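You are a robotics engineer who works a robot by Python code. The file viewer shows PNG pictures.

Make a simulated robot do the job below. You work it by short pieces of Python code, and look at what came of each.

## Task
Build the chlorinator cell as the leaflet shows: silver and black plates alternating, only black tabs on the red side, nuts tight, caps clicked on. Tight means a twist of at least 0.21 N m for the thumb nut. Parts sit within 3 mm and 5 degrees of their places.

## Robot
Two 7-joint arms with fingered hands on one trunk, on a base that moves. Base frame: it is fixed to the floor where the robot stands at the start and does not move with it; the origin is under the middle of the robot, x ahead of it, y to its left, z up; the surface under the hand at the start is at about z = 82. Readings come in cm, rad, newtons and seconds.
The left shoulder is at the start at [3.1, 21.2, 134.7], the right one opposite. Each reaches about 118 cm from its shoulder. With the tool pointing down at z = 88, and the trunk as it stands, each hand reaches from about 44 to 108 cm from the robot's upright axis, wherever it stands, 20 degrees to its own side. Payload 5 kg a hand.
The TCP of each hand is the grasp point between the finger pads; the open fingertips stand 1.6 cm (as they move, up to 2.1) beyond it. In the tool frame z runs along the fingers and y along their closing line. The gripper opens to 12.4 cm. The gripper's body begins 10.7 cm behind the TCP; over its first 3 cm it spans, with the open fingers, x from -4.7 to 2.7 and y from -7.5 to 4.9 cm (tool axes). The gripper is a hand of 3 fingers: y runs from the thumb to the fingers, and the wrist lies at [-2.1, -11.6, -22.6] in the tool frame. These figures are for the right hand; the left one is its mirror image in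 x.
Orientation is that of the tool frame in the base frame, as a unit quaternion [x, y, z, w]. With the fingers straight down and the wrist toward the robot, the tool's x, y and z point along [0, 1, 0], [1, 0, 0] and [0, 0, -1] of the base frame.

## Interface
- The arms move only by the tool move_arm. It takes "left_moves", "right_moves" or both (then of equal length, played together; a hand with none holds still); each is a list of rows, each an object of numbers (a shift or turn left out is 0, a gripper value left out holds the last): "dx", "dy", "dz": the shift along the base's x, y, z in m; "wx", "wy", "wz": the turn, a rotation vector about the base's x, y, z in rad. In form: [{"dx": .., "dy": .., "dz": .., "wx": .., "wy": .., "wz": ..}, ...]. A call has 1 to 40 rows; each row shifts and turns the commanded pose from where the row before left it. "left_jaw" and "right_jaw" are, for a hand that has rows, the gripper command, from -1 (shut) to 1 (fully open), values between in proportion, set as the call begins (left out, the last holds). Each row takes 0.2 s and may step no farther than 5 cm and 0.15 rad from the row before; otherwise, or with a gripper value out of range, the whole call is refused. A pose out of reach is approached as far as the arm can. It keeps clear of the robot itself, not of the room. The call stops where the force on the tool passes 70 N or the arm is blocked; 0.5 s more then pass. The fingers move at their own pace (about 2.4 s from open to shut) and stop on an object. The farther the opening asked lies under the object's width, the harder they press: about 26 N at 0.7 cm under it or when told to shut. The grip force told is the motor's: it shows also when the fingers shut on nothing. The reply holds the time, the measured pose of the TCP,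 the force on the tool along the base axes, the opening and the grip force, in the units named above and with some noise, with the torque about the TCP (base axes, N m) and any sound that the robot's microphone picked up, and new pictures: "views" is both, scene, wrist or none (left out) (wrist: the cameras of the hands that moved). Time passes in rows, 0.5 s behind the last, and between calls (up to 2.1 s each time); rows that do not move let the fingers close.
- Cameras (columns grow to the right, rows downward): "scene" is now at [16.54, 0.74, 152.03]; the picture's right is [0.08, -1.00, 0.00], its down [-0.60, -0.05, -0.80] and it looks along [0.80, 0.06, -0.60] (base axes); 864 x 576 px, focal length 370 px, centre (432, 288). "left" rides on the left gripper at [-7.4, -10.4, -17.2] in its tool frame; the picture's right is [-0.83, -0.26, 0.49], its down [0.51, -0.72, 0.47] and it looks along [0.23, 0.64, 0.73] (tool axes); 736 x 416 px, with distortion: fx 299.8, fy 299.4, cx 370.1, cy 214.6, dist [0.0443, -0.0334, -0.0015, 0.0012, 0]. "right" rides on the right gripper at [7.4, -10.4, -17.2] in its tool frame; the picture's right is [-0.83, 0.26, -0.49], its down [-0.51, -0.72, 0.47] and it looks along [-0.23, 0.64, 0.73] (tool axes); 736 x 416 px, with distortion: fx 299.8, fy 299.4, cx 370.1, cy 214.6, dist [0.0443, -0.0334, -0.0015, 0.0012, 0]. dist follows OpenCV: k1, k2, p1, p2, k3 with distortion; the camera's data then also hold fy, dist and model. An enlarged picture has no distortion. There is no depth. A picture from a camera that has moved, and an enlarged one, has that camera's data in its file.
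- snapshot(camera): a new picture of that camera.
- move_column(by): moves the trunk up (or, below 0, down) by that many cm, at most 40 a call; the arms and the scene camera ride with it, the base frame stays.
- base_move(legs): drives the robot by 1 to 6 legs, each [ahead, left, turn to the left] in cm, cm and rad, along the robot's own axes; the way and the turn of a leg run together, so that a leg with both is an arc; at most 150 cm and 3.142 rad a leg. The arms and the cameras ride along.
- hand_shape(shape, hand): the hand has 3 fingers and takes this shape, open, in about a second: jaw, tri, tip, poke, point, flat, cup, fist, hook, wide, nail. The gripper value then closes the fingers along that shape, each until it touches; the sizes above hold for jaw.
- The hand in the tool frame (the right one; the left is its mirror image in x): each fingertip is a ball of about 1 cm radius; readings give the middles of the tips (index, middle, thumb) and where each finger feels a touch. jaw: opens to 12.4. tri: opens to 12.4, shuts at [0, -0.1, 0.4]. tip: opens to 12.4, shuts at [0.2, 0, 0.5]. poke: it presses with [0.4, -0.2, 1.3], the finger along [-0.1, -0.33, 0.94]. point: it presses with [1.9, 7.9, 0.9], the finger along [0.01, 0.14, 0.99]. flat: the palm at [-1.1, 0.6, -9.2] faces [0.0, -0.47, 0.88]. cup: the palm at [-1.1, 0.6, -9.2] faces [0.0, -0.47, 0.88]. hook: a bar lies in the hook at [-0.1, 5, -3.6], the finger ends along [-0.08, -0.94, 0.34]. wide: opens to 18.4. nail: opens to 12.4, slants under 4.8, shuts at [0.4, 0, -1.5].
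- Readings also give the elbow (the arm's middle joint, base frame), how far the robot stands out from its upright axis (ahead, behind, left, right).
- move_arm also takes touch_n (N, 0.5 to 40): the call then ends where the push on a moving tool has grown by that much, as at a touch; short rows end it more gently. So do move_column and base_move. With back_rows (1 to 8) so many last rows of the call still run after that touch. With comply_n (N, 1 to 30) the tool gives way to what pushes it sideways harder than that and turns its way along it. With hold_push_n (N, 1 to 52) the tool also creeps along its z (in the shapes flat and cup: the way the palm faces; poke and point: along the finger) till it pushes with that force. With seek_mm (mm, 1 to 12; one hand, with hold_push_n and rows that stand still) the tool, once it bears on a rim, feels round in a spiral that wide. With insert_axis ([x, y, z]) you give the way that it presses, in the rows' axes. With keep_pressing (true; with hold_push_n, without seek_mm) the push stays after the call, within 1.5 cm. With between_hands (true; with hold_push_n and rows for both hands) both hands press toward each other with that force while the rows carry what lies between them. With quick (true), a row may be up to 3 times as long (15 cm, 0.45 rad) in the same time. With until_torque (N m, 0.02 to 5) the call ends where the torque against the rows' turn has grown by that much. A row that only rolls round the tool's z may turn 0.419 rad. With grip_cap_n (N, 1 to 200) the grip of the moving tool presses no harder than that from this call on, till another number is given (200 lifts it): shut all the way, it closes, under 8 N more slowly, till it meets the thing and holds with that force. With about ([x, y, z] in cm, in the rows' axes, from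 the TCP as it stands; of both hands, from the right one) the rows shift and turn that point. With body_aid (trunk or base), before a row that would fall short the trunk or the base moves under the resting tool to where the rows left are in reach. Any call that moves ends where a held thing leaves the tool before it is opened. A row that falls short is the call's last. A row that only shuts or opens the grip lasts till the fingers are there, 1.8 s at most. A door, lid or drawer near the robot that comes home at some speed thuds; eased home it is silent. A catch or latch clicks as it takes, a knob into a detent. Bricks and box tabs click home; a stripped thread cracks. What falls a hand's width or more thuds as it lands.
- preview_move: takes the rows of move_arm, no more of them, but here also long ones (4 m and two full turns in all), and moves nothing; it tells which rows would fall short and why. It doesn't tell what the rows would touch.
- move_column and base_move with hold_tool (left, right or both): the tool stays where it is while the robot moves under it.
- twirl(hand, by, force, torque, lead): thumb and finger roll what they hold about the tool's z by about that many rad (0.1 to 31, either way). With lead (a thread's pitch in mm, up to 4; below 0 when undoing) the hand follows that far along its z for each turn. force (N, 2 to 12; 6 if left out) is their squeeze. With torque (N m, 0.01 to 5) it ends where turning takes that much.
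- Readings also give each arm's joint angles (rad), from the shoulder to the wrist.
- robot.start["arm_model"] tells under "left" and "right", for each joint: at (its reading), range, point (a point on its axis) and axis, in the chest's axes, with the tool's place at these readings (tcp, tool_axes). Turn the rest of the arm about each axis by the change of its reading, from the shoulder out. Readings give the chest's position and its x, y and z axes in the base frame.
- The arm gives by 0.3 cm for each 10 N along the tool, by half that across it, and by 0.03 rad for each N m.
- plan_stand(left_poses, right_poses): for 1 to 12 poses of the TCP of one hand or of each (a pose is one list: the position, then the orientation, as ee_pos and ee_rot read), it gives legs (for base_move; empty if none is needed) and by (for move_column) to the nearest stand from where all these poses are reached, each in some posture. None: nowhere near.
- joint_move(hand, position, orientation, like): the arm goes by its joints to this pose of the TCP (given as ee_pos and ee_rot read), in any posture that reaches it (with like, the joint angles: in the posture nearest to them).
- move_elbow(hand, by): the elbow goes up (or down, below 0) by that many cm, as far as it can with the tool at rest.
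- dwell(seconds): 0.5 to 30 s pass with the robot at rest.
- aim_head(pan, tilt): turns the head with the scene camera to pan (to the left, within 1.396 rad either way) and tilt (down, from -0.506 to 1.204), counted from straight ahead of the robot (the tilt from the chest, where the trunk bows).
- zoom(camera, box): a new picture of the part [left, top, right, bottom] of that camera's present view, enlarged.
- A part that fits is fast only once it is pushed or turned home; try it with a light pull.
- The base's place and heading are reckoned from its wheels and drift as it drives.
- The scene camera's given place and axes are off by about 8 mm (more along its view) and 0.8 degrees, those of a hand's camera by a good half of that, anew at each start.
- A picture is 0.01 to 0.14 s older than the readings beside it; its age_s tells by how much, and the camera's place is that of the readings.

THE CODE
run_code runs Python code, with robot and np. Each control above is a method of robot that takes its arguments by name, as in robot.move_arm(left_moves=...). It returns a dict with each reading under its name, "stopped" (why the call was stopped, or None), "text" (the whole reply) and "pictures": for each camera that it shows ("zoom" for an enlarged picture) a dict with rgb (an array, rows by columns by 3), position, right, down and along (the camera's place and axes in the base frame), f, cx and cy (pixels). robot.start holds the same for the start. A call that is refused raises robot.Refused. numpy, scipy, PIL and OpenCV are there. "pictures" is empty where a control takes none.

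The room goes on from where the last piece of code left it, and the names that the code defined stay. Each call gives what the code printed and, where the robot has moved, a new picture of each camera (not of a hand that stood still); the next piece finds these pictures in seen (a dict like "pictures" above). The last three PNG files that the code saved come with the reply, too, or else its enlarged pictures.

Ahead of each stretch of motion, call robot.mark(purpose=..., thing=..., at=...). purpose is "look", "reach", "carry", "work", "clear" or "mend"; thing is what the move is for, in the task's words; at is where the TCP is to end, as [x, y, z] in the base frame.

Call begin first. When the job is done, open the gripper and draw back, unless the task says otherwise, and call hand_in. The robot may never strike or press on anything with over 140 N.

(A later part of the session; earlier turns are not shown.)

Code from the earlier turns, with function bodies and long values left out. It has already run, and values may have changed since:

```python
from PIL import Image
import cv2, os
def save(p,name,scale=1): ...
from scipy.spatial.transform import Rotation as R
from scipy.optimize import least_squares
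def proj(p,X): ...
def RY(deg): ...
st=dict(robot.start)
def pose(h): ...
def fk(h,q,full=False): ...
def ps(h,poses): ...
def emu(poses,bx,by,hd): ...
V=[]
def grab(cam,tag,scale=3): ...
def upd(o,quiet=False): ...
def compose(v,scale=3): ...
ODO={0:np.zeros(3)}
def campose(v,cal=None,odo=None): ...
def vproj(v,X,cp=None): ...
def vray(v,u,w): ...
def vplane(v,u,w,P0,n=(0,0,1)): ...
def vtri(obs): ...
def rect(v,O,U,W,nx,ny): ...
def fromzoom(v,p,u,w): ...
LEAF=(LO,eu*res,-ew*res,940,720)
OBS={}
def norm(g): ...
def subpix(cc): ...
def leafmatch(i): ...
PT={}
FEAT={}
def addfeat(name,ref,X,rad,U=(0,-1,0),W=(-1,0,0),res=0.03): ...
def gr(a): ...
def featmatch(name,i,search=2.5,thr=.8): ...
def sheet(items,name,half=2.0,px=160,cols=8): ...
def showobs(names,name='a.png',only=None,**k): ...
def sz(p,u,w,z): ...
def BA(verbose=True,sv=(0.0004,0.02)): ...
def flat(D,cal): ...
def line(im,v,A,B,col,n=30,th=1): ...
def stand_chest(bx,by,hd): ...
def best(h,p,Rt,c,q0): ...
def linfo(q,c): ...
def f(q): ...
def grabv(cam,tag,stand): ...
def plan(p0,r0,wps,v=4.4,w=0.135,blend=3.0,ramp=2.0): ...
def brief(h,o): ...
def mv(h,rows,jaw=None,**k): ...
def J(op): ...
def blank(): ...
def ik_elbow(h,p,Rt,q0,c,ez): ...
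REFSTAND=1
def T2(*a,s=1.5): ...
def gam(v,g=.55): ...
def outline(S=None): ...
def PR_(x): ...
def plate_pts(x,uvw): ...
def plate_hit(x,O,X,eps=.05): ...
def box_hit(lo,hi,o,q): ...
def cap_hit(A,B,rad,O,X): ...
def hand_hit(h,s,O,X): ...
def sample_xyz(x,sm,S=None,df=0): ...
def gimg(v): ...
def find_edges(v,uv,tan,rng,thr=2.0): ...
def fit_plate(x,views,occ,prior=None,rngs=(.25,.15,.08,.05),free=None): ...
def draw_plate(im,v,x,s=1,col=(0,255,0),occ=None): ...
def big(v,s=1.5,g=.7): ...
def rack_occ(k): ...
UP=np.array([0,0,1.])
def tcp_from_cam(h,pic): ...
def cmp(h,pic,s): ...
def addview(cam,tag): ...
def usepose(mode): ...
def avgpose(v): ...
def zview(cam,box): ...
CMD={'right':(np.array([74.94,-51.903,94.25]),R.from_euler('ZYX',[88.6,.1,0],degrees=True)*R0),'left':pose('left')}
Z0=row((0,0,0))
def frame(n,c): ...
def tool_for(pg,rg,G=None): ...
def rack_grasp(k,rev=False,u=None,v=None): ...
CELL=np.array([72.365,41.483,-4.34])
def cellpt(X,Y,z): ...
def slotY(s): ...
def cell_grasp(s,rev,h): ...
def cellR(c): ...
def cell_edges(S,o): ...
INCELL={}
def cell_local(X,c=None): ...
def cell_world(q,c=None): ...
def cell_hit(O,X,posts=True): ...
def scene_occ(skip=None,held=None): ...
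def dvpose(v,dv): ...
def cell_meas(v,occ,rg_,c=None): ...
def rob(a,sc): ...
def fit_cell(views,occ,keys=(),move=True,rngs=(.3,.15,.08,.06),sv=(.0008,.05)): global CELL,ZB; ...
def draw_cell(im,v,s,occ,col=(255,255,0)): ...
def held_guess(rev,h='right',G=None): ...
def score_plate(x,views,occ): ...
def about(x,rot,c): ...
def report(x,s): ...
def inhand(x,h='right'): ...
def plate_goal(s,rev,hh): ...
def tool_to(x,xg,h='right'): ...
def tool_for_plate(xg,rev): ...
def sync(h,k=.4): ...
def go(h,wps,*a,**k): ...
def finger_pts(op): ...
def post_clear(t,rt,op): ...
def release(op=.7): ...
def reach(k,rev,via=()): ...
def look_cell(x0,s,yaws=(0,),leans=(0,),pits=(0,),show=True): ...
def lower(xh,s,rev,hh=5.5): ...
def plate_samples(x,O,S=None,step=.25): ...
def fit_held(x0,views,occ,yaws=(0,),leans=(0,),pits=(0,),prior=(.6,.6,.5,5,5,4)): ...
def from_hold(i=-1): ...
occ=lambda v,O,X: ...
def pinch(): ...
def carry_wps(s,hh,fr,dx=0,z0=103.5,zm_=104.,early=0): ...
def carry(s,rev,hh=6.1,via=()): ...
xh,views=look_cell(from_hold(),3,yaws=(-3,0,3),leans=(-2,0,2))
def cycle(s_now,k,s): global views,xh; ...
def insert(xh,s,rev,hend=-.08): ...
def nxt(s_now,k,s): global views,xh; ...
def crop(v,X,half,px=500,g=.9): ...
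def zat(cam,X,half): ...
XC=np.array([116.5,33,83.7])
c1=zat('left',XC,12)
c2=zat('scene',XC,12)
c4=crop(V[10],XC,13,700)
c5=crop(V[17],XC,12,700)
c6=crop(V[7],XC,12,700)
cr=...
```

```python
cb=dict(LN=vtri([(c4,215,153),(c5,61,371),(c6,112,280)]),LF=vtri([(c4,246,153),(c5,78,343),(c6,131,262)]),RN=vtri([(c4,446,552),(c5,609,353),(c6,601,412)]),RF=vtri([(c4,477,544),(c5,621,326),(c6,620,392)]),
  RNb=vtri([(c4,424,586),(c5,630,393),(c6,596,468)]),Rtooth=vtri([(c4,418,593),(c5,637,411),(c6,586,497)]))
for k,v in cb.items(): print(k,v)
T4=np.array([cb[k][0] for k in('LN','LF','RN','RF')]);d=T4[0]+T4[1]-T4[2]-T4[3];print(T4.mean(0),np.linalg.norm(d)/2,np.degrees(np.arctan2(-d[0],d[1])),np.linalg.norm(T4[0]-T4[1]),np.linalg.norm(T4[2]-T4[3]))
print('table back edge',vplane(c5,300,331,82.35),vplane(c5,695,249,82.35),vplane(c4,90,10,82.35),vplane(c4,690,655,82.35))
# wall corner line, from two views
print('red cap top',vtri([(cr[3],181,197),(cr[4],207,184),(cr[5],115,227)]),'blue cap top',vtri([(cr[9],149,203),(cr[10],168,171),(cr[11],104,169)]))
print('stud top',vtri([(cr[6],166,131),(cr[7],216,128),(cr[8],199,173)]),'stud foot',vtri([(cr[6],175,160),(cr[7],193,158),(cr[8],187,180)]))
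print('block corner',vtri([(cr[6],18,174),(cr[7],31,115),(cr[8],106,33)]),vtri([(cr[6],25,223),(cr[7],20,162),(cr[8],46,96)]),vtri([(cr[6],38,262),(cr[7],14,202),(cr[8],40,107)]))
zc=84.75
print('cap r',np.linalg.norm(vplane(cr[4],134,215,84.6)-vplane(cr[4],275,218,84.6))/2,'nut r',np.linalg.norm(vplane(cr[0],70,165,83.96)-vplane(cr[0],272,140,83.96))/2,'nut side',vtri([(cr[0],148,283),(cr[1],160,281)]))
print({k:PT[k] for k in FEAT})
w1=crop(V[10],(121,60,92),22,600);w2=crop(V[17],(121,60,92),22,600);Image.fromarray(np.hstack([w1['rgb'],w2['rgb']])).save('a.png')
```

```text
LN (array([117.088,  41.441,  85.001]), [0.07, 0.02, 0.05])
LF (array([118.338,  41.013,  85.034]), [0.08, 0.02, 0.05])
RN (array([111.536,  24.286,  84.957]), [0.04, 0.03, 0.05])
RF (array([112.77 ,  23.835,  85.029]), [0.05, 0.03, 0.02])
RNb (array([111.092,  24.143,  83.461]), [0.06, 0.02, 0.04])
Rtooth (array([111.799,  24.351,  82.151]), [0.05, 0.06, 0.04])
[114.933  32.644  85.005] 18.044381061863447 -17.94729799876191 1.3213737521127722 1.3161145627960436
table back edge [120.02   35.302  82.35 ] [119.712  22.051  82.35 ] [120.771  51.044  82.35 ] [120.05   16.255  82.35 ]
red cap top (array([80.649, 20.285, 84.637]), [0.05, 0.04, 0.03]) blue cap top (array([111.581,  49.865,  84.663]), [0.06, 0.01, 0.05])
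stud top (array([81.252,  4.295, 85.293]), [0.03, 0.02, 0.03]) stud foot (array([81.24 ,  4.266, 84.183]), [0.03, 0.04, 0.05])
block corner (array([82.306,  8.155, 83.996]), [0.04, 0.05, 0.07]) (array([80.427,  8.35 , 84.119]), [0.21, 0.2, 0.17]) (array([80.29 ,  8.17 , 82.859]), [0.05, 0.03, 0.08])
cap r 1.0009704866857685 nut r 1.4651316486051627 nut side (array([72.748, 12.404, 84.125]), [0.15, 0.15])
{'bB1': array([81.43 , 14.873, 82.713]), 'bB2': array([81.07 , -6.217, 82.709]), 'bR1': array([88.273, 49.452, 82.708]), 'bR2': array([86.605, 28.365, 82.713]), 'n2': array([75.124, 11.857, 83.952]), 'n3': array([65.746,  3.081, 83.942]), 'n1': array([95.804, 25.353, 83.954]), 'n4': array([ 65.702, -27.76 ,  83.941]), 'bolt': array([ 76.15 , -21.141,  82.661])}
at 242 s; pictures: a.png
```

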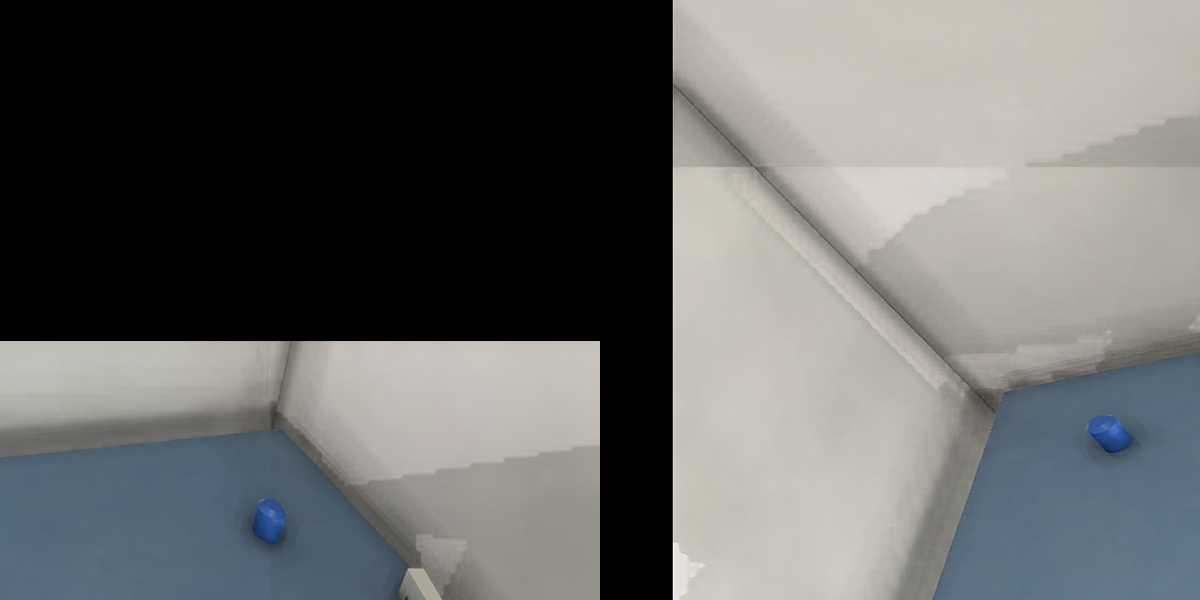

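```python
def hline(v,u,w):
    o,d=vray(v,u,w);return o[:2],d[:2]/np.linalg.norm(d[:2])
(o1,d1),(o2,d2)=hline(w1,285,370),hline(w2,150,160);tt=np.linalg.solve(np.stack([d1,-d2],1),o2-o1);print('room corner',o1+d1*tt[0])
cpN=np.array([1.25,0,135.3]);cRN=R.from_euler('y',.246).as_matrix()
def stand_chest(bx,by,hd):
    Z=R.from_euler('z',hd,degrees=True).as_matrix();return Z@cpN+[bx,by,0],Z@cRN
LP=[(115,32.6,85,-18),(115,32.6,95,-18),(111.6,49.9,84,0),(72.5,41.5,93,-4.5),(72.5,41.5,101,-4.5),(69.9,52.3,96,0),(69.9,52.3,102,0),(68.2,31.2,100,0),(81.3,4.3,84,-1),(65.7,3.1,84,-20),(65.7,-27.7,84,-50),(65.7,-27.7,95,-50)]
for b in[(28,-6,0),(30,-10,0),(28,-6,-10),(26,-4,-15),(30,-3,-10)]:
    c=stand_chest(*b);print(b,ps('left',emu(LP,*b)),'| without n4',ps('left',emu(LP[:10],*b)))
    for p in LP:
        q,m,e,el=best('left',p[:3],RY(p[3]),c,np.array([.6,.4,.2,2.0,.5,-1.5,.3]));wr=c[0]+c[1]@fk('left',q,True)[2][5];sh=c[0]+c[1]@fk('left',q,True)[2][1]
        print('  ',p,q.round(2),'J%d %.2f'%(m.argmin()+1,m.min()),round(e,2),el.round(0),'dist',round(np.linalg.norm(wr-sh),1))
blank()
```

```text
room corner [123.279  62.081]
(28, -6, 0) legs: [[-15.0, 22.5, 0.0], [0.0, 0.0, -0.262]] by: -40.0 | without n4 legs: [[22.5, -45.0, 0.0]] by: 0.0
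   (115, 32.6, 85, -18) [ 0.96  0.58 -0.45  1.13  0.87 -1.04 -0.26] J6 0.97 0.0 [ 60.  40. 106.] dist 81.7
   (115, 32.6, 95, -18) [ 1.06  0.68 -0.55  1.25  0.95 -1.14 -0.13] J6 0.87 0.0 [ 61.  44. 111.] dist 78.9
   (111.6, 49.9, 84, 0) [ 0.87  0.65 -0.22  1.06  0.76 -1.02 -0.17] J6 0.99 0.0 [ 57.  44. 106.] dist 83.0
   (72.5, 41.5, 93, -4.5) [-0.28  0.83  0.48  2.25  0.87 -1.18  0.16] J4 0.26 0.0 [ 18.  52. 106.] dist 46.2
   (72.5, 41.5, 101, -4.5) [-0.31  0.96  0.61  2.32  1.   -1.26  0.26] J4 0.19 0.0 [ 20.  56. 111.] dist 43.4
   (69.9, 52.3, 96, 0) [-0.33  0.79  0.74  2.14  1.02 -1.24 -0.02] J4 0.37 0.0 [ 16.  51. 107.] dist 50.4
   (69.9, 52.3, 102, 0) [-0.37  0.87  0.83  2.19  1.11 -1.3   0.05] J4 0.33 0.0 [ 17.  53. 110.] dist 48.8
   (68.2, 31.2, 100, 0) [-0.36  1.01  0.45  2.56  0.74 -1.3   0.64] J4 -0.04 0.01 [ 20.  56. 113.] dist 33.6
   (81.3, 4.3, 84, -1) [ 0.83  0.8  -1.16  2.19  0.24 -1.41  1.23] J4 0.32 0.0 [ 52.  47. 106.] dist 48.6
   (65.7, 3.1, 84, -20) [ 0.2   0.74 -0.73  2.46  0.11 -1.34  0.68] J4 0.06 0.01 [32. 46. 98.] dist 37.8
   (65.7, -27.7, 84, -50) [ 0.95  0.31 -1.49  2.11  0.29 -1.33  0.8 ] J4 0.41 0.0 [62. 26. 99.] dist 51.8
   (65.7, -27.7, 95, -50) [ 1.39  0.27 -1.67  2.24  0.54 -1.37  1.13] J4 0.28 0.0 [ 74.  24. 115.] dist 46.8
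(30, -10, 0) legs: [[-15.0, 30.0, 0.0], [0.0, 0.0, -0.262]] by: -40.0 | without n4 legs: [[22.5, -37.5, 0.0], [0.0, 0.0, -0.262]] by: 0.0
   (115, 32.6, 85, -18) [ 0.91  0.62 -0.39  1.15  0.91 -1.05 -0.31] J6 0.95 0.0 [ 60.  38. 106.] dist 81.1
   (115, 32.6, 95, -18) [ 1.02  0.73 -0.5   1.27  0.99 -1.14 -0.18] J6 0.87 0.0 [ 61.  42. 111.] dist 78.3
   (111.6, 49.9, 84, 0) [ 0.84  0.68 -0.17  1.05  0.8  -1.02 -0.24] J6 0.99 0.0 [ 57.  41. 106.] dist 83.3
   (72.5, 41.5, 93, -4.5) [-0.32  0.77  0.6   2.22  0.94 -1.21  0.02] J4 0.30 0.0 [ 18.  46. 105.] dist 47.6
   (72.5, 41.5, 101, -4.5) [-0.35  0.88  0.73  2.28  1.06 -1.28  0.12] J4 0.23 0.0 [ 19.  50. 110.] dist 45.0
   (69.9, 52.3, 96, 0) [-0.35  0.76  0.82  2.09  1.09 -1.26 -0.13] J4 0.43 0.0 [ 17.  46. 106.] dist 52.6
   (69.9, 52.3, 102, 0) [-0.39  0.83  0.91  2.13  1.16 -1.31 -0.06] J4 0.39 0.0 [ 17.  49. 109.] dist 51.1
   (68.2, 31.2, 100, 0) [-0.41  0.85  0.61  2.53  0.83 -1.32  0.43] J4 -0.02 0.01 [ 17.  49. 109.] dist 34.5
   (81.3, 4.3, 84, -1) [ 0.62  0.84 -0.94  2.25  0.21 -1.38  1.11] J4 0.27 0.0 [ 48.  45. 104.] dist 46.4
   (65.7, 3.1, 84, -20) [ 0.05  0.8  -0.58  2.5   0.14 -1.26  0.64] J4 0.02 0.01 [ 29.  44. 100.] dist 36.1
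   (65.7, -27.7, 84, -50) [ 0.88  0.39 -1.46  2.2   0.26 -1.35  0.76] J4 0.31 0.0 [61. 26. 98.] dist 48.3
   (65.7, -27.7, 95, -50) [ 1.39  0.35 -1.69  2.34  0.51 -1.38  1.15] J4 0.18 0.0 [ 75.  24. 115.] dist 42.8
(28, -6, -10) legs: [[-15.0, 22.5, 0.0]] by: -40.0 | without n4 legs: [[-15.0, 22.5, 0.0]] by: -40.0
   (115, 32.6, 85, -18) [ 0.75  0.73 -0.24  1.26  0.88 -1.05 -0.21] J6 0.95 0.0 [ 61.  42. 105.] dist 78.7
   (115, 32.6, 95, -18) [ 0.85  0.87 -0.36  1.37  0.98 -1.13 -0.08] J6 0.88 0.0 [ 62.  46. 111.] dist 75.8
   (111.6, 49.9, 84, 0) [ 0.63  0.8  -0.01  1.18  0.8  -1.02 -0.11] J6 0.99 0.0 [ 56.  45. 105.] dist 80.5
   (72.5, 41.5, 93, -4.5) [-0.41  0.59  0.77  2.29  0.89 -1.27  0.02] J4 0.22 0.0 [ 19.  46. 103.] dist 44.5
   (72.5, 41.5, 101, -4.5) [-0.45  0.71  0.9   2.36  1.01 -1.35  0.14] J4 0.15 0.0 [ 20.  51. 107.] dist 41.6
   (69.9, 52.3, 96, 0) [-0.44  0.58  1.    2.17  1.04 -1.32 -0.12] J4 0.34 0.0 [ 17.  46. 104.] dist 49.3
   (69.9, 52.3, 102, 0) [-0.48  0.66  1.09  2.22  1.12 -1.38 -0.04] J4 0.30 0.0 [ 18.  49. 107.] dist 47.6
   (68.2, 31.2, 100, 0) [-0.5   0.68  0.73  2.61  0.76 -1.39  0.45] J4 -0.09 0.02 [ 19.  50. 107.] dist 31.5
   (81.3, 4.3, 84, -1) [ 0.57  0.91 -0.89  2.27  0.19 -1.43  1.24] J4 0.25 0.0 [ 53.  48. 106.] dist 45.6
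   (65.7, 3.1, 84, -20) [-0.05  0.75 -0.49  2.51  0.05 -1.31  0.72] J4 0.00 0.01 [33. 46. 99.] dist 35.5
   (65.7, -27.7, 84, -50) [ 0.92  0.43 -1.43  2.17  0.25 -1.36  0.89] J4 0.34 0.0 [ 66.  26. 100.] dist 49.4
   (65.7, -27.7, 95, -50) [ 1.43  0.41 -1.69  2.31  0.52 -1.39  1.26] J4 0.21 0.0 [ 79.  23. 118.] dist 44.0
(26, -4, -15) legs: [[-15.0, 22.5, 0.0]] by: -40.0 | without n4 legs: [[-15.0, 22.5, 0.0]] by: -40.0
   (115, 32.6, 85, -18) [ 0.69  0.77 -0.16  1.26  0.88 -1.05 -0.18] J6 0.96 0.0 [ 61.  43. 105.] dist 78.5
   (115, 32.6, 95, -18) [ 0.78  0.92 -0.28  1.38  0.98 -1.12 -0.05] J6 0.89 0.0 [ 62.  47. 111.] dist 75.6
   (111.6, 49.9, 84, 0) [ 0.54  0.83  0.08  1.2   0.8  -1.01 -0.08] J6 0.99 0.0 [ 56.  47. 105.] dist 80.1
   (72.5, 41.5, 93, -4.5) [-0.43  0.53  0.82  2.31  0.86 -1.29  0.04] J4 0.20 0.0 [ 19.  47. 102.] dist 43.7
   (72.5, 41.5, 101, -4.5) [-0.48  0.65  0.96  2.38  0.98 -1.37  0.16] J4 0.13 0.0 [ 21.  52. 106.] dist 40.9
   (69.9, 52.3, 96, 0) [-0.46  0.51  1.06  2.2   1.01 -1.33 -0.1 ] J4 0.32 0.0 [ 17.  47. 103.] dist 48.3
   (69.9, 52.3, 102, 0) [-0.5   0.59  1.15  2.24  1.1  -1.39 -0.02] J4 0.27 0.0 [ 18.  50. 106.] dist 46.7
   (68.2, 31.2, 100, 0) [ 1.03  2.03 -1.46  2.62  0.38 -0.78  1.52] J4 -0.11 0.02 [ 34.  62. 148.] dist 30.9
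   (81.3, 4.3, 84, -1) [ 0.65  0.98 -0.98  2.26  0.22 -1.42  1.37] J4 0.26 0.0 [ 57.  49. 109.] dist 46.0
   (65.7, 3.1, 84, -20) [-0.06  0.73 -0.45  2.5   0.03 -1.34  0.76] J4 0.01 0.01 [35. 47. 99.] dist 35.8
   (65.7, -27.7, 84, -50) [ 0.93  0.47 -1.39  2.15  0.26 -1.36  0.92] J4 0.37 0.0 [ 67.  26. 101.] dist 50.4
   (65.7, -27.7, 95, -50) [ 1.44  0.46 -1.67  2.28  0.53 -1.38  1.27] J4 0.23 0.0 [ 79.  23. 118.] dist 45.1
(30, -3, -10) legs: [[37.5, -22.5, 0.0], [0.0, 0.0, -0.524]] by: 0.0 | without n4 legs: [[-15.0, 22.5, 0.0]] by: -50.0
   (115, 32.6, 85, -18) [ 0.71  0.75 -0.26  1.36  0.85 -1.06 -0.11] J6 0.95 0.0 [ 61.  45. 104.] dist 76.0
   (115, 32.6, 95, -18) [ 0.82  0.89 -0.38  1.47  0.96 -1.13  0.02] J6 0.88 0.0 [ 62.  50. 110.] dist 73.1
   (111.6, 49.9, 84, 0) [ 0.55  0.82 -0.02  1.31  0.79 -1.03 -0.01] J6 0.98 0.0 [ 56.  49. 105.] dist 77.5
   (72.5, 41.5, 93, -4.5) [-0.43  0.54  0.75  2.37  0.84 -1.28  0.06] J4 0.14 0.0 [ 19.  48. 102.] dist 41.3
   (72.5, 41.5, 101, -4.5) [-0.47  0.68  0.89  2.45  0.97 -1.37  0.19] J4 0.07 0.01 [ 21.  53. 107.] dist 38.2
   (69.9, 52.3, 96, 0) [-0.46  0.52  0.99  2.26  1.01 -1.33 -0.09] J4 0.25 0.0 [ 17.  48. 103.] dist 45.9
   (69.9, 52.3, 102, 0) [-0.5   0.61  1.09  2.3   1.1  -1.39 -0.01] J4 0.21 0.0 [ 18.  51. 106.] dist 44.1
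   (68.2, 31.2, 100, 0) [ 0.95  1.97 -1.39  2.68  0.33 -0.83  1.54] J4 -0.17 0.02 [ 36.  64. 147.] dist 28.3
   (81.3, 4.3, 84, -1) [ 0.71  0.9  -1.09  2.29  0.17 -1.48  1.37] J4 0.22 0.0 [ 59.  50. 107.] dist 44.7
   (65.7, 3.1, 84, -20) [-0.09  0.61 -0.51  2.53 -0.04 -1.37  0.62] J4 -0.01 0.01 [31. 44. 96.] dist 34.9
   (65.7, -27.7, 84, -50) [ 0.78  0.33 -1.32  2.14  0.17 -1.43  0.77] J4 0.37 0.0 [63. 25. 95.] dist 50.4
   (65.7, -27.7, 95, -50) [ 1.48  0.32 -1.74  2.28  0.52 -1.41  1.34] J4 0.24 0.0 [ 82.  21. 119.] dist 45.2
at 242 s; pictures: scene, a.png
```

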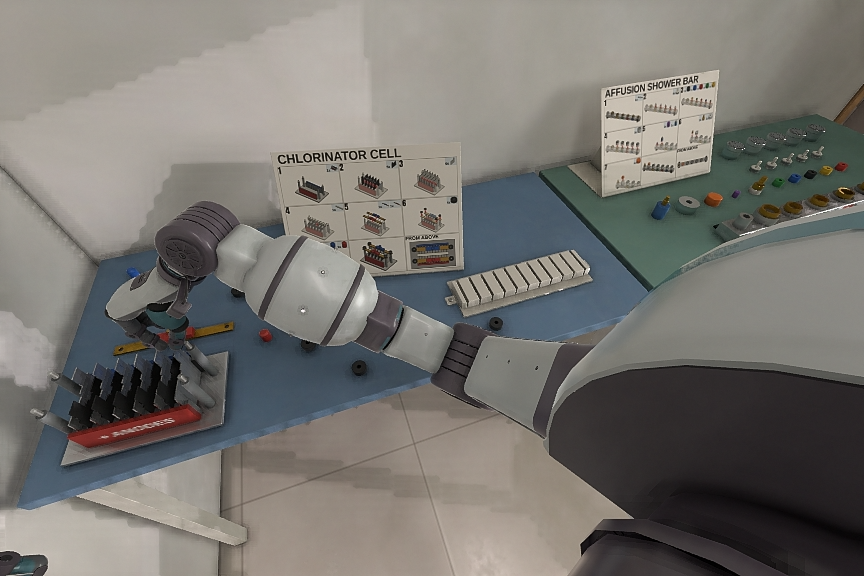

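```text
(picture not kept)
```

```python
COMB=np.array([114.95,32.66,82.3,-17.95]);CH=2.7
GC=frame((.17,.985,.06),(.17,0.,.43))
def comb_grasp(c=None,yoff=.8,dz=.55):
    c=COMB if c is None else c;return tool_for(c[:3]+R.from_euler('z',c[3],degrees=True).apply([0,yoff,CH-dz]),RY(c[3]),GC)
g,rg=comb_grasp();print(g);p,r=CMD['right'];p1=np.r_[p[:2],101];r1=RY(40)
for sx in(22,24,27):
    S=np.array([sx,1,0]);rows=plan(p,r,[(p1,r1),(g+UP*8-S,rg),(g-S,rg)]);print(sx,robot.preview_move(right_moves=rows)['text'].split('\n')[0])
t,rt=tool_for(cell_world([0,.8,8.5]),RY(CELL[2]),GC)
print(robot.preview_move(right_moves=plan(p,r,[(p1,r1),(g+UP*16-S,rg),(t+UP*8,rt),(t,rt)]))['text'])
def plates_clear(t,rt,op):
    F=finger_pts(op);q=cell_local(t+rt.apply(F[:,:3]));m=9
    for s in range(1,12):
        sg=1 if s%2 else -1
        for lo,hi in(((-4.97,0),(4.97,6.97)),((min(sg*2.22,sg*4.58),0),(max(sg*2.22,sg*4.58),9.47))):
            d=np.maximum(np.maximum(np.array([lo[0],slotY(s)-.1,lo[1]])-q,q-np.array([hi[0],slotY(s)+.1,hi[1]])),0);m=min(m,(np.linalg.norm(d,axis=1)-F[:,3]).min())
    return round(float(m),2)
for th in(.17,.3):
  for yo in(.8,.6,1.0,-.8):
    G=frame((th,.985,.06),(.17,0.,.43));print(th,yo,[(z,plates_clear(*tool_for(cell_world([0,yo,z]),RY(CELL[2]),G),.7),plates_clear(*tool_for(cell_world([0,yo,z]),RY(CELL[2]),G),1.7)) for z in(9.5,9,8.7,8.4,8.1)])
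blank()
```

```text
[115.093  33.279  84.877]
22 every row is in reach
24 every row is in reach
27 every row is in reach
every row is in reach
right fingertips at the last pose, as now bent (base frame): [[73.9, 42.1, 92.0], [71.4, 41.0, 98.6], [71.4, 42.4, 92.0]]
0.17 0.8 [(9.5, 0.07, -0.09), (9, -0.07, -0.16), (8.7, -0.14, -0.18), (8.4, -0.2, -0.19), (8.1, -0.24, -0.19)]
0.17 0.6 [(9.5, -0.06, -0.27), (9, -0.23, -0.33), (8.7, -0.3, -0.35), (8.4, -0.36, -0.35), (8.1, -0.4, -0.35)]
0.17 1.0 [(9.5, -0.03, -0.25), (9, -0.21, -0.36), (8.7, -0.3, -0.38), (8.4, -0.37, -0.39), (8.1, -0.43, -0.39)]
0.17 -0.8 [(9.5, -0.08, -0.4), (9, -0.3, -0.56), (8.7, -0.44, -0.61), (8.4, -0.52, -0.66), (8.1, -0.63, -0.72)]
0.3 0.8 [(9.5, 0.23, 0.14), (9, 0.13, 0.1), (8.7, 0.08, 0.1), (8.4, 0.04, 0.1), (8.1, 0.02, 0.1)]
0.3 0.6 [(9.5, 0.08, -0.05), (9, -0.05, -0.08), (8.7, -0.09, -0.08), (8.4, -0.13, -0.08), (8.1, -0.15, -0.08)]
0.3 1.0 [(9.5, 0.1, -0.04), (9, -0.04, -0.1), (8.7, -0.1, -0.1), (8.4, -0.14, -0.1), (8.1, -0.18, -0.1)]
0.3 -0.8 [(9.5, -0.16, -0.55), (9, -0.41, -0.77), (8.7, -0.57, -0.87), (8.4, -0.68, -0.95), (8.1, -0.84, -1.02)]
at 242 s; pictures: scene, a.png
```

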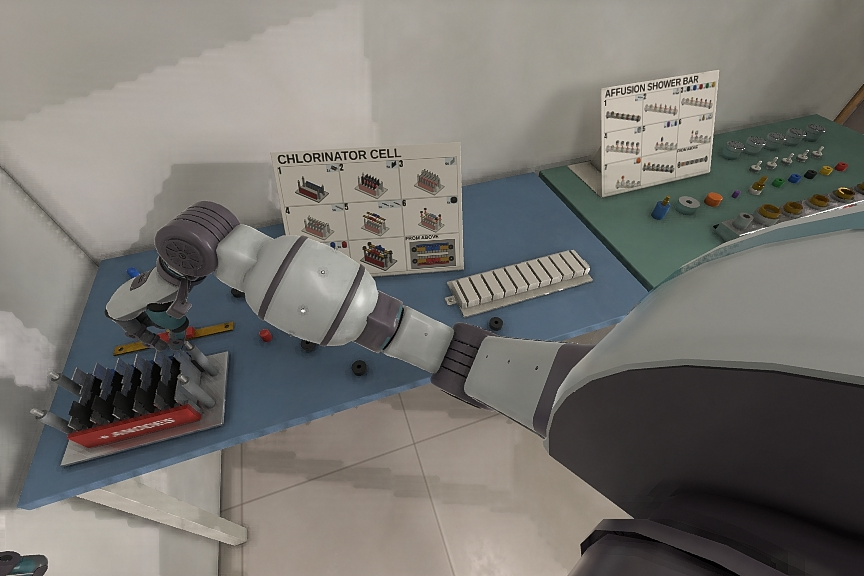

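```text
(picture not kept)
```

```python
def both(wl,wr,jl=None,jr=None,**k):
    a=plan(*CMD['left'],wl,**k);b=plan(*CMD['right'],wr,**k);n=max(len(a),len(b));a+=[Z0]*(n-len(a));b+=[Z0]*(n-len(b));kw={}
    if jl is not None: kw['left_jaw']=float(jl)
    if jr is not None: kw['right_jaw']=float(jr)
    o=upd(robot.move_arm(left_moves=a,right_moves=b,**kw),True)
    for h,w_ in(('left',wl),('right',wr)):
        brief(h,o);CMD[h]=pose(h) if o['stopped'] else (np.array(w_[-1][0],float),w_[-1][1] or CMD[h][1])
    return o
CMD['left']=pose('left');pl,rl=CMD['left']
robot.mark(purpose='clear',thing='silver plate',at=np.r_[p[:2],102].tolist())
o=both([(pl+UP*3.5,rl)],[(p+UP*2.5,r,1),(np.r_[p[:2],102],RY(55))],v=2.2,w=.1)
assert not o['stopped']
def step(dx,dy,thing,purpose):
    hd=st['robot x, y, heading'][2];v=R.from_euler('z',-hd).apply([dx,dy,0])
    robot.mark(purpose=purpose,thing=thing,at=(pose('right')[0]+[dx,dy,0]).tolist())
    o=upd(robot.base_move(legs=[[float(v[0]),float(v[1]),0.]]),True)
    for h in('left','right'): brief(h,o);CMD[h]=pose(h)
    print(st['robot x, y, heading']);return o
o=step(23,1,'comb','reach')
```

```text
t 244.3 left [ 49.14  45.68 103.57] ypr [ 45.65   9.98 -26.94] F [-0.2, 0.0, 0.6] T [0.01, 0.02, -0.02] open 12.37 grip 0.0 q [0.255, 0.457, 0.222, 2.456, 0.644, -1.812, 0.942] elbow [4.23, 45.84, 92.67] left joints allow a turn about the tool's z of: [4.363, -1.571] right joints allow a turn about the tool's z of: [1.047, -3.491]
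t 244.3 right [ 75.41  33.27 102.1 ] ypr [54.98 -0.26  0.32] F [-0.4, -0.3, -0.3] T [-0.02, 0.0, -0.05] open 0.42 grip 0.1 q [0.939, 0.201, -0.637, 1.812, 0.529, -1.571, 0.209] elbow [55.6, -11.84, 100.4] left joints allow a turn about the tool's z of: [4.363, -1.571] right joints allow a turn about the tool's z of: [1.047, -3.491]
t 246.7 left [ 72.77  46.98 103.63] ypr [ 45.75  10.06 -26.84] F [0.0, -0.2, -0.2] T [0.01, 0.01, -0.03] open 12.37 grip 0.2 q [0.255, 0.457, 0.222, 2.456, 0.644, -1.812, 0.942] elbow [27.92, 47.51, 92.31]
t 246.7 right [ 99.2   34.64 102.11] ypr [55.09  0.18  0.18] F [-0.5, -0.4, -0.3] T [0.01, -0.02, 0.0] open 0.42 grip 0.1 q [0.944, 0.199, -0.641, 1.808, 0.529, -1.578, 0.209] elbow [79.35, -10.27, 100.66]
[36.4, 4.27, 0.353]
at 247 s; pictures: scene, right, left
```

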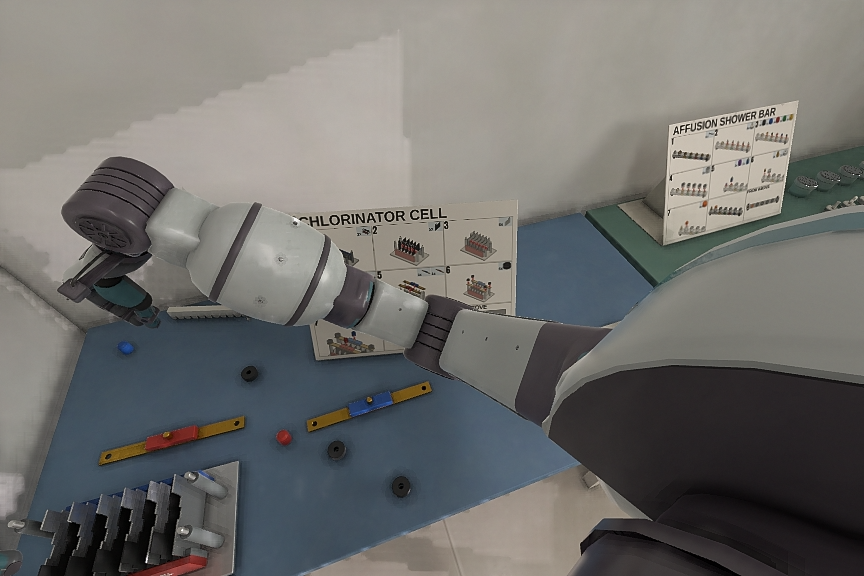

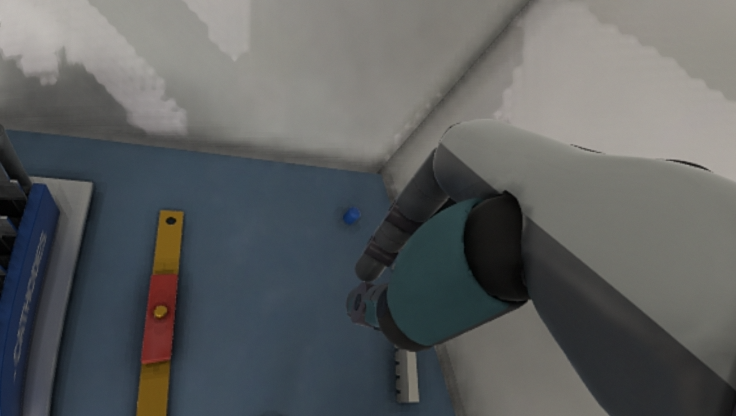

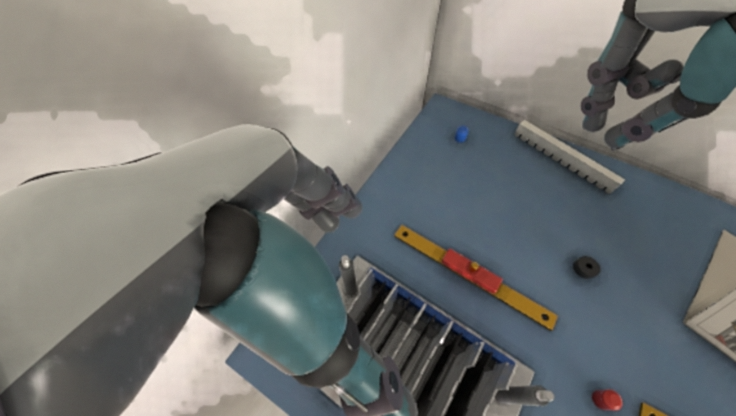

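```python
OBJ=dict(capR=np.array([80.65,20.285,84.64]),capB=np.array([111.58,49.865,84.66]))
def rebase(cams=('scene','left','right')):
    """express all stored coordinates in the frame the robot now reports"""
    global REFSTAND,CELL,COMB,LEAF
    s=max(ODO)+1;ODO[s]=np.zeros(3);ids=[]
    for cam in cams:
        i=grabv(cam,'stand%d'%s,s);avgpose(V[i]);ids.append(i)
        try: n=leafmatch(i)
        except Exception: n=0
        print(cam,n,[k for k in FEAT if featmatch(k,i,search=1.5,thr=.88)])
    D=[(i,np.array([PT[n] for n in OBS if i in OBS[n] and n in PT]),np.array([OBS[n][i] for n in OBS if i in OBS[n] and n in PT])) for i in ids];D=[d for d in D if len(d[1])]
    def f(x,parts=False):
        ODO[s]=x[:3];r=[(vproj(V[i],X,dvpose(V[i],x[3+6*j:9+6*j]))-uv).ravel() for j,(i,X,uv) in enumerate(D)]
        return r if parts else np.r_[rob(np.concatenate(r),1.)*3,(x[3:].reshape(-1,6)/np.r_[[.0008]*3,[.045]*3]).ravel()]
    x=least_squares(f,np.zeros(3+6*len(D)),x_scale='jac').x;print('odo',x[:2],np.degrees(x[2]),[round(float(np.median(np.abs(a))),2) for a in f(x,True)],x[3:].reshape(-1,6)*[57,57,57,1,1,1])
    for j,(i,_,_) in enumerate(D): V[i]['dv']=x[3+6*j:9+6*j]
    Zi=R.from_euler('z',-x[2]);t=np.r_[x[:2],0];T=lambda X: Zi.apply(np.array(X,float)-t);da=-np.degrees(x[2])
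    for n in PT: PT[n]=T(PT[n])
    for n in OBJ: OBJ[n]=T(OBJ[n])
    for F in FEAT.values(): F['U']=Zi.apply(F['U']);F['W']=Zi.apply(F['W'])
    LEAF=(T(LEAF[0]),Zi.apply(LEAF[1]),Zi.apply(LEAF[2]),*LEAF[3:])
    CELL=np.r_[T([*CELL[:2],0])[:2],CELL[2]+da];COMB=np.r_[T(COMB[:3]),COMB[3]+da]
    for k in INCELL: INCELL[k]=plate_goal(k,k%2==1,0)
    for k in ODO: ODO[k]=np.r_[T([*ODO[k][:2],0])[:2],ODO[k][2]-x[2]]
    REFSTAND=s;print('cell',CELL,'comb',COMB);return ids
ids=rebase()
def box_edges(lo,hi,o,step=.4,skip=lambda A,B:False,m=.15):
    Pp=[];Tt=[];lo=np.array(lo,float);hi=np.array(hi,float)
    for a in range(3):
        b,c_=(a+1)%3,(a+2)%3
        for sb in(0,1):
            for sc in(0,1):
                A=lo.copy();A[b]=(lo,hi)[sb][b];A[c_]=(lo,hi)[sc][c_];B=A.copy();B[a]=hi[a]
                vis=((o[b]>hi[b]) if sb else (o[b]<lo[b])) or ((o[c_]>hi[c_]) if sc else (o[c_]<lo[c_]));ln=hi[a]-lo[a]
                if not vis or skip(A,B) or ln<.5: continue
                for f in np.linspace(m/ln,1-m/ln,max(3,int(ln/step))): Pp.append(A+(B-A)*f);Tt.append((B-A)/ln)
    return Pp,Tt
def circ(c,r,angs): return [np.array(c)+r*np.array([np.cos(a),np.sin(a),0]) for a in angs],[np.array([-np.sin(a),np.cos(a),0]) for a in angs]
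def cyl_sil(c,r,z0,z1,o,n=5):
    d=o[:2]-np.array(c[:2]);a0=np.arctan2(d[1],d[0]);Pp=[]
    for sg in(-1,1):
        a=a0+sg*np.arccos(min(1,r/np.linalg.norm(d)));Pp+=[np.r_[np.array(c[:2])+r*np.array([np.cos(a),np.sin(a)]),z] for z in np.linspace(z0,z1,n)]
    return Pp,[np.array([0,0,1.])]*len(Pp)
def cat(*L): return np.array(sum([list(a) for a,b in L],[])),np.array(sum([list(b) for a,b in L],[]))
CB=dict(w=.66,l=9.02,h=2.7,t=1.0,sw=.16)
def comb_model(S,o):
    e=box_edges((-S['w'],-S['l'],S['t']),(S['w'],S['l'],S['h']),o,step=.3,skip=lambda A,B: A[2]==B[2]==S['t'])
    sx=np.sign(o[0]);Pp=[np.array([sx*S['w'],k*1.6+sg*S['sw'],z]) for k in range(-5,6) for sg in(-1,1) for z in(.7,.85) if sg*(o[1]-k*1.6)>0 or abs(o[1]-k*1.6)<3]
    return cat(e,(Pp,[np.array([0,0,1.])]*len(Pp)))
def fit_model(model,S,x,views,occ,prior=(.5,.5,.5,3,3,3),rngs=(.4,.2,.1,.06),keys=(),thr=2.):
    x=np.array(x,float);x0=x.copy();S0=dict(S)
    for rg_ in rngs:
        D=[]
        for v in views:
            cp_=campose(v);o=PR_(x).inv().apply(cp_[0]-x[:3]);q,t=model(S,o);X=plate_pts(x,q);uv=vproj(v,X,cp_);tt=vproj(v,plate_pts(x,q+t*.02),cp_)-uv;tt/=np.linalg.norm(tt,axis=1)[:,None]
            pxcm=v['f']/np.mean((X-cp_[0])@cp_[1][:,2]);e,n,ok=find_edges(v,np.nan_to_num(uv),np.nan_to_num(tt),max(2,rg_*pxcm),thr);ok&=~occ(v,cp_[0],X)
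            D.append((v,cp_,o,ok,e[ok],n[ok],pxcm))
        def f(y,parts=False):
            S1=dict(S);S1.update(zip(keys,y[6:]));r=[]
            for v,cp_,o,ok,e,n,pxcm in D:
                if not ok.any(): r.append(np.zeros(0));continue
                if keys or id(v) not in Q: Q[id(v)]=model(S1,o)[0][ok]
                r.append(((vproj(v,plate_pts(y,Q[id(v)]),cp_)-e)*n).sum(1)/pxcm)
            return r if parts else np.r_[rob(np.concatenate(r),max(.015,rg_/5)),(y[:6]-x0)/prior,(y[6:]-[S0[k] for k in keys])/.15]
        Q={};y=least_squares(f,np.r_[x,[S[k] for k in keys]],x_scale='jac',max_nfev=15).x;x=y[:6];rr=f(y,True);S.update(zip(keys,map(float,y[6:])))
    return x,[(len(a),int((np.abs(a)<.035).sum())) for a in rr]
def show_model(model,S,x,views,occ,name='a.png',half=11,px=500,at=None,extra=None):
    ims=[]
    for v in views:
        w=crop(v,plate_pts(x,[0,0,1]) if at is None else at,half,px);im=gam(w,.85)['rgb'];cp_=campose(w);q,t=model(S,PR_(x).inv().apply(cp_[0]-x[:3]));X=plate_pts(x,q);X=X[~occ(v,cp_[0],X)]
        for u in vproj(w,X,cp_):
            if np.isfinite(u).all(): cv2.circle(im,tuple(np.round(u*16).astype(int)),14,(0,255,0),-1,cv2.LINE_AA,4)
        if extra: extra(im,w)
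        ims.append(im)
    if name: Image.fromarray(np.hstack(ims)).save(name)
    return np.hstack(ims)
def hands_occ(v,O,X):
    if v['stand']!=REFSTAND: return np.zeros(len(X),bool)
    return hand_hit('right',v['st'],O,X)|hand_hit('left',v['st'],O,X)
XC=COMB[:3]+UP;c1=zat('left',XC,12);c1['dv']=V[ids[1]]['dv']
xc,e=fit_model(comb_model,CB,np.r_[COMB,0,0],[c1,V[10],V[17],V[ids[2]]],hands_occ,prior=(.5,.5,.2,2,.1,.1),keys=('w','l'));print(xc,e,CB)
show_model(comb_model,CB,xc,[c1,V[10],V[ids[2]]],hands_occ)
```

```text
scene 31 ['bB1', 'bB2', 'bR1', 'bR2', 'n2', 'n3', 'n1']
left 0 ['bR1', 'bR2', 'n1']
right 0 ['bR1']
odo [0.008 0.11 ] -0.015110434483914378 [0.03, 0.18, 0.1] [[ 0.005  0.005 -0.002  0.011 -0.006 -0.016]
 [-0.01   0.01   0.012 -0.009 -0.012 -0.004]
 [ 0.013 -0.001  0.008 -0.002  0.018  0.009]]
cell [72.455 41.432 -4.489] comb [114.934  32.581  82.3   -17.935]
[115.068  32.592  82.205 -17.903   0.074  -0.083] [(168, 120), (165, 155), (165, 147), (52, 40)] {'w': 0.7141766813024463, 'l': 9.10290857584736, 'h': 2.7, 't': 1.0, 'sw': 0.16}
at 247 s; pictures: a.png
```

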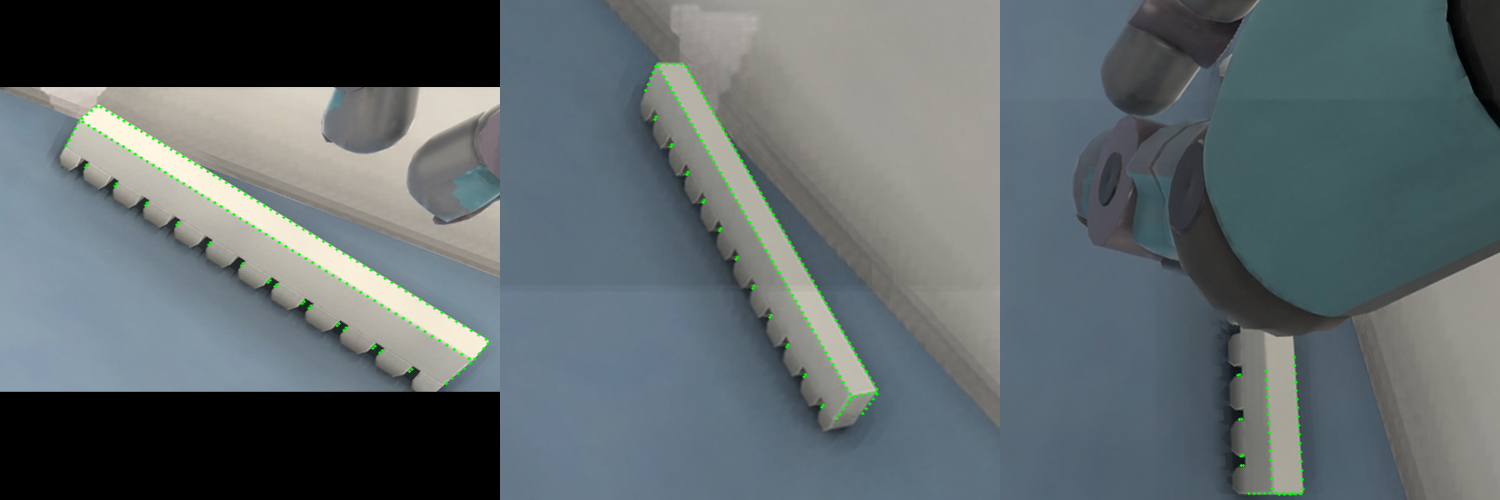

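```python
COMB=np.r_[xc[:2],82.3,xc[3]];CH=2.62;CB['h']=2.62;CB['t']=.92
GC=frame((.26,.965,.06),(.17,0.,.43))
g,rg=comb_grasp(dz=.6);print(g)
wps=[(g+UP*7+[-2,0,0],rg,3),(g+UP*2.6,rg)];go('right',wps+[(g,rg)],dry=True)
robot.mark(purpose='reach',thing='comb',at=g.tolist())
o=go('right',wps,jaw=J(2.3),v=3,hold=1);print(st['right_fingertips'])
c1=zat('left',XC+UP*2,12);c2=zat('right',XC,11)
def tips(im,w):
    p,r=pose('right')
    for t in(st['right_fingertips'][0],st['right_fingertips'][2]):
        X=p+r.apply(t);uv=vproj(w,X);cv2.circle(im,tuple(uv.round().astype(int)),int(w['f']/((X-campose(w)[0])@campose(w)[1][:,2])),(255,0,0),1)
x2,e=fit_model(comb_model,CB,np.r_[COMB,0,0],[c2],hands_occ,prior=(.3,.3,.05,.3,.1,.1));print(x2,e)
show_model(comb_model,CB,np.r_[COMB,0,0],[c1,c2],hands_occ,px=650,extra=tips)
```

```text
[115.196  33.218  84.747]
16 every row is in reach
right fingertips at the last pose, as now bent (base frame): [[116.3, 32.8, 84.3], [113.8, 32.4, 90.4], [114.1, 33.9, 84.2]]
t 250.2 right [114.99  33.09  87.39] ypr [-32.9   -3.26   0.96] F [-1.1, -0.1, -0.4] T [0.0, 0.02, -0.01] open 2.17 grip 0.0 q [1.044, -0.021, -0.742, 1.126, -0.208, -1.728, 1.484] elbow [79.01, 1.25, 103.62] right joints allow a turn about the tool's z of: [0.873, -2.967]
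   err [-0.206 -0.128  0.043] [0.087 0.007 0.114]
[[0.09, 2.08, 0.5], [-1.32, -0.36, -5.79], [-0.02, -2.19, 0.41]]
[115.068  32.592  82.3   -17.903   0.      0.   ] [(0, 0)]
at 250 s; pictures: scene, right, a.png
```

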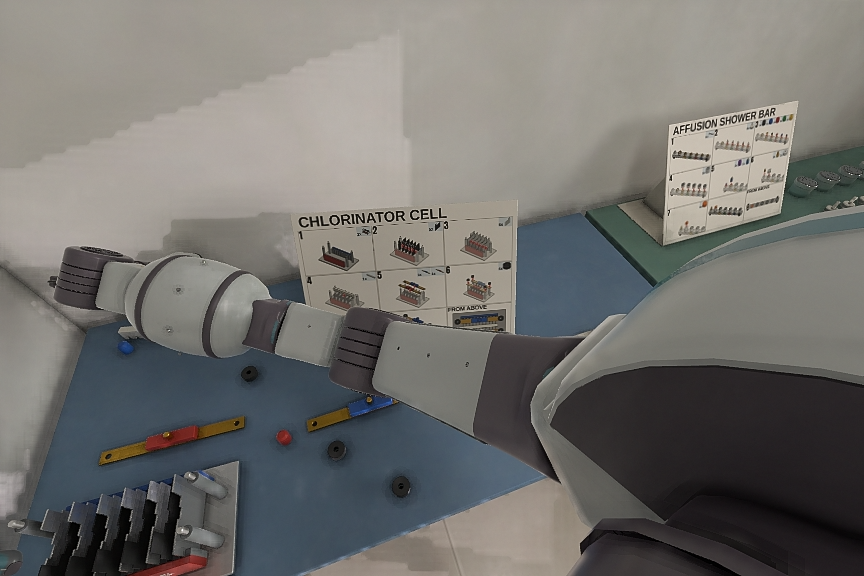

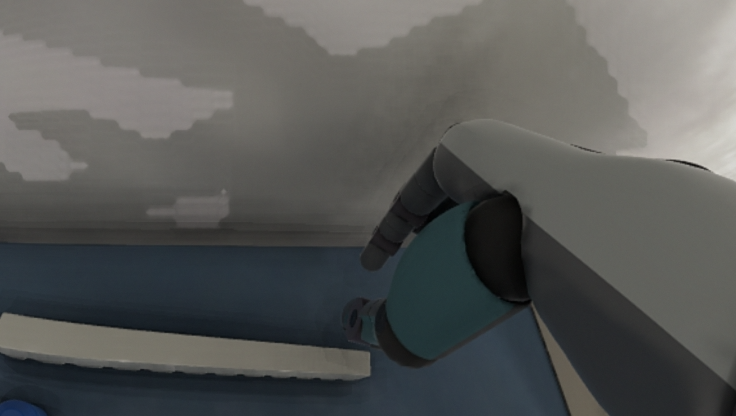

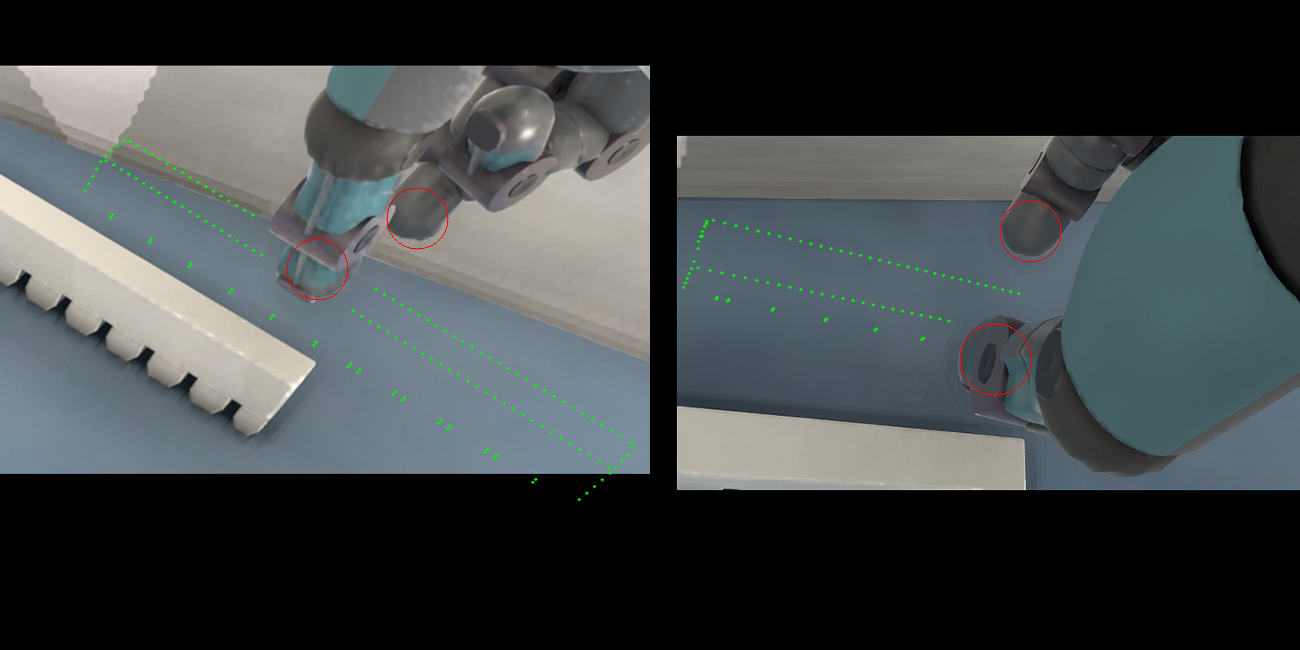

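```python
print(o['text'])
c1=zview('left',[430,90,620,230]);c2=zview('right',[0,240,420,416]);save(c1,'a.png',1.3);save(c2,'b.png',1.3)
save(zview('left',[330,60,736,416]),'c.png',1.5)
```

```text
t: 250.2
left_ee_pos: [72.79, 47.01, 103.62]
left_ee_rot: [0.346, 0.905, -0.165, 0.182]
left_contact_force: [-0.4, 0.4, -0.2]
left_torque: [-0.01, -0.03, 0.02]
left_opening: 12.37
left_finger_force: 0.0
left_shape: jaw
left_fingertips: [[-0.83, 7.08, 0.36], [1.6, 7.18, 0.53], [-0.08, -7.13, 0.17]]
left_joint angles: [0.253, 0.457, 0.222, 2.456, 0.644, -1.812, 0.942]
left_elbow: [27.92, 47.51, 92.31]
right_ee_pos: [114.99, 33.09, 87.39]
right_ee_rot: [0.878, 0.478, 0.021, 0.021]
right_contact_force: [-1.1, -0.1, -0.4]
right_torque: [0.0, 0.02, -0.01]
right_opening: 2.17
right_finger_force: 0.0
right_shape: tip
right_fingertips: [[0.09, 2.08, 0.5], [-1.32, -0.36, -5.79], [-0.02, -2.19, 0.41]]
right_joint angles: [1.044, -0.021, -0.742, 1.126, -0.208, -1.728, 1.484]
right_elbow: [79.01, 1.25, 103.62]
right joints allow a turn about the tool's z of: [0.873, -2.967]
trunk travel left (down, up): [-53.3, 3.1]
robot x, y, heading: [36.4, 4.27, 0.353]
stands out: [88.8, 26.0, 51.5, 28.9]
chest position: [36.9, 4.78, 135.54]
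chest axes: [[0.9127, 0.3328, -0.2371], [-0.3426, 0.9395, -0.0001], [0.2227, 0.0814, 0.9715]]
head pan, tilt: [-0.702, 0.848]
stops so far: 1
at 250 s; pictures: a.png, b.png, c.png
```

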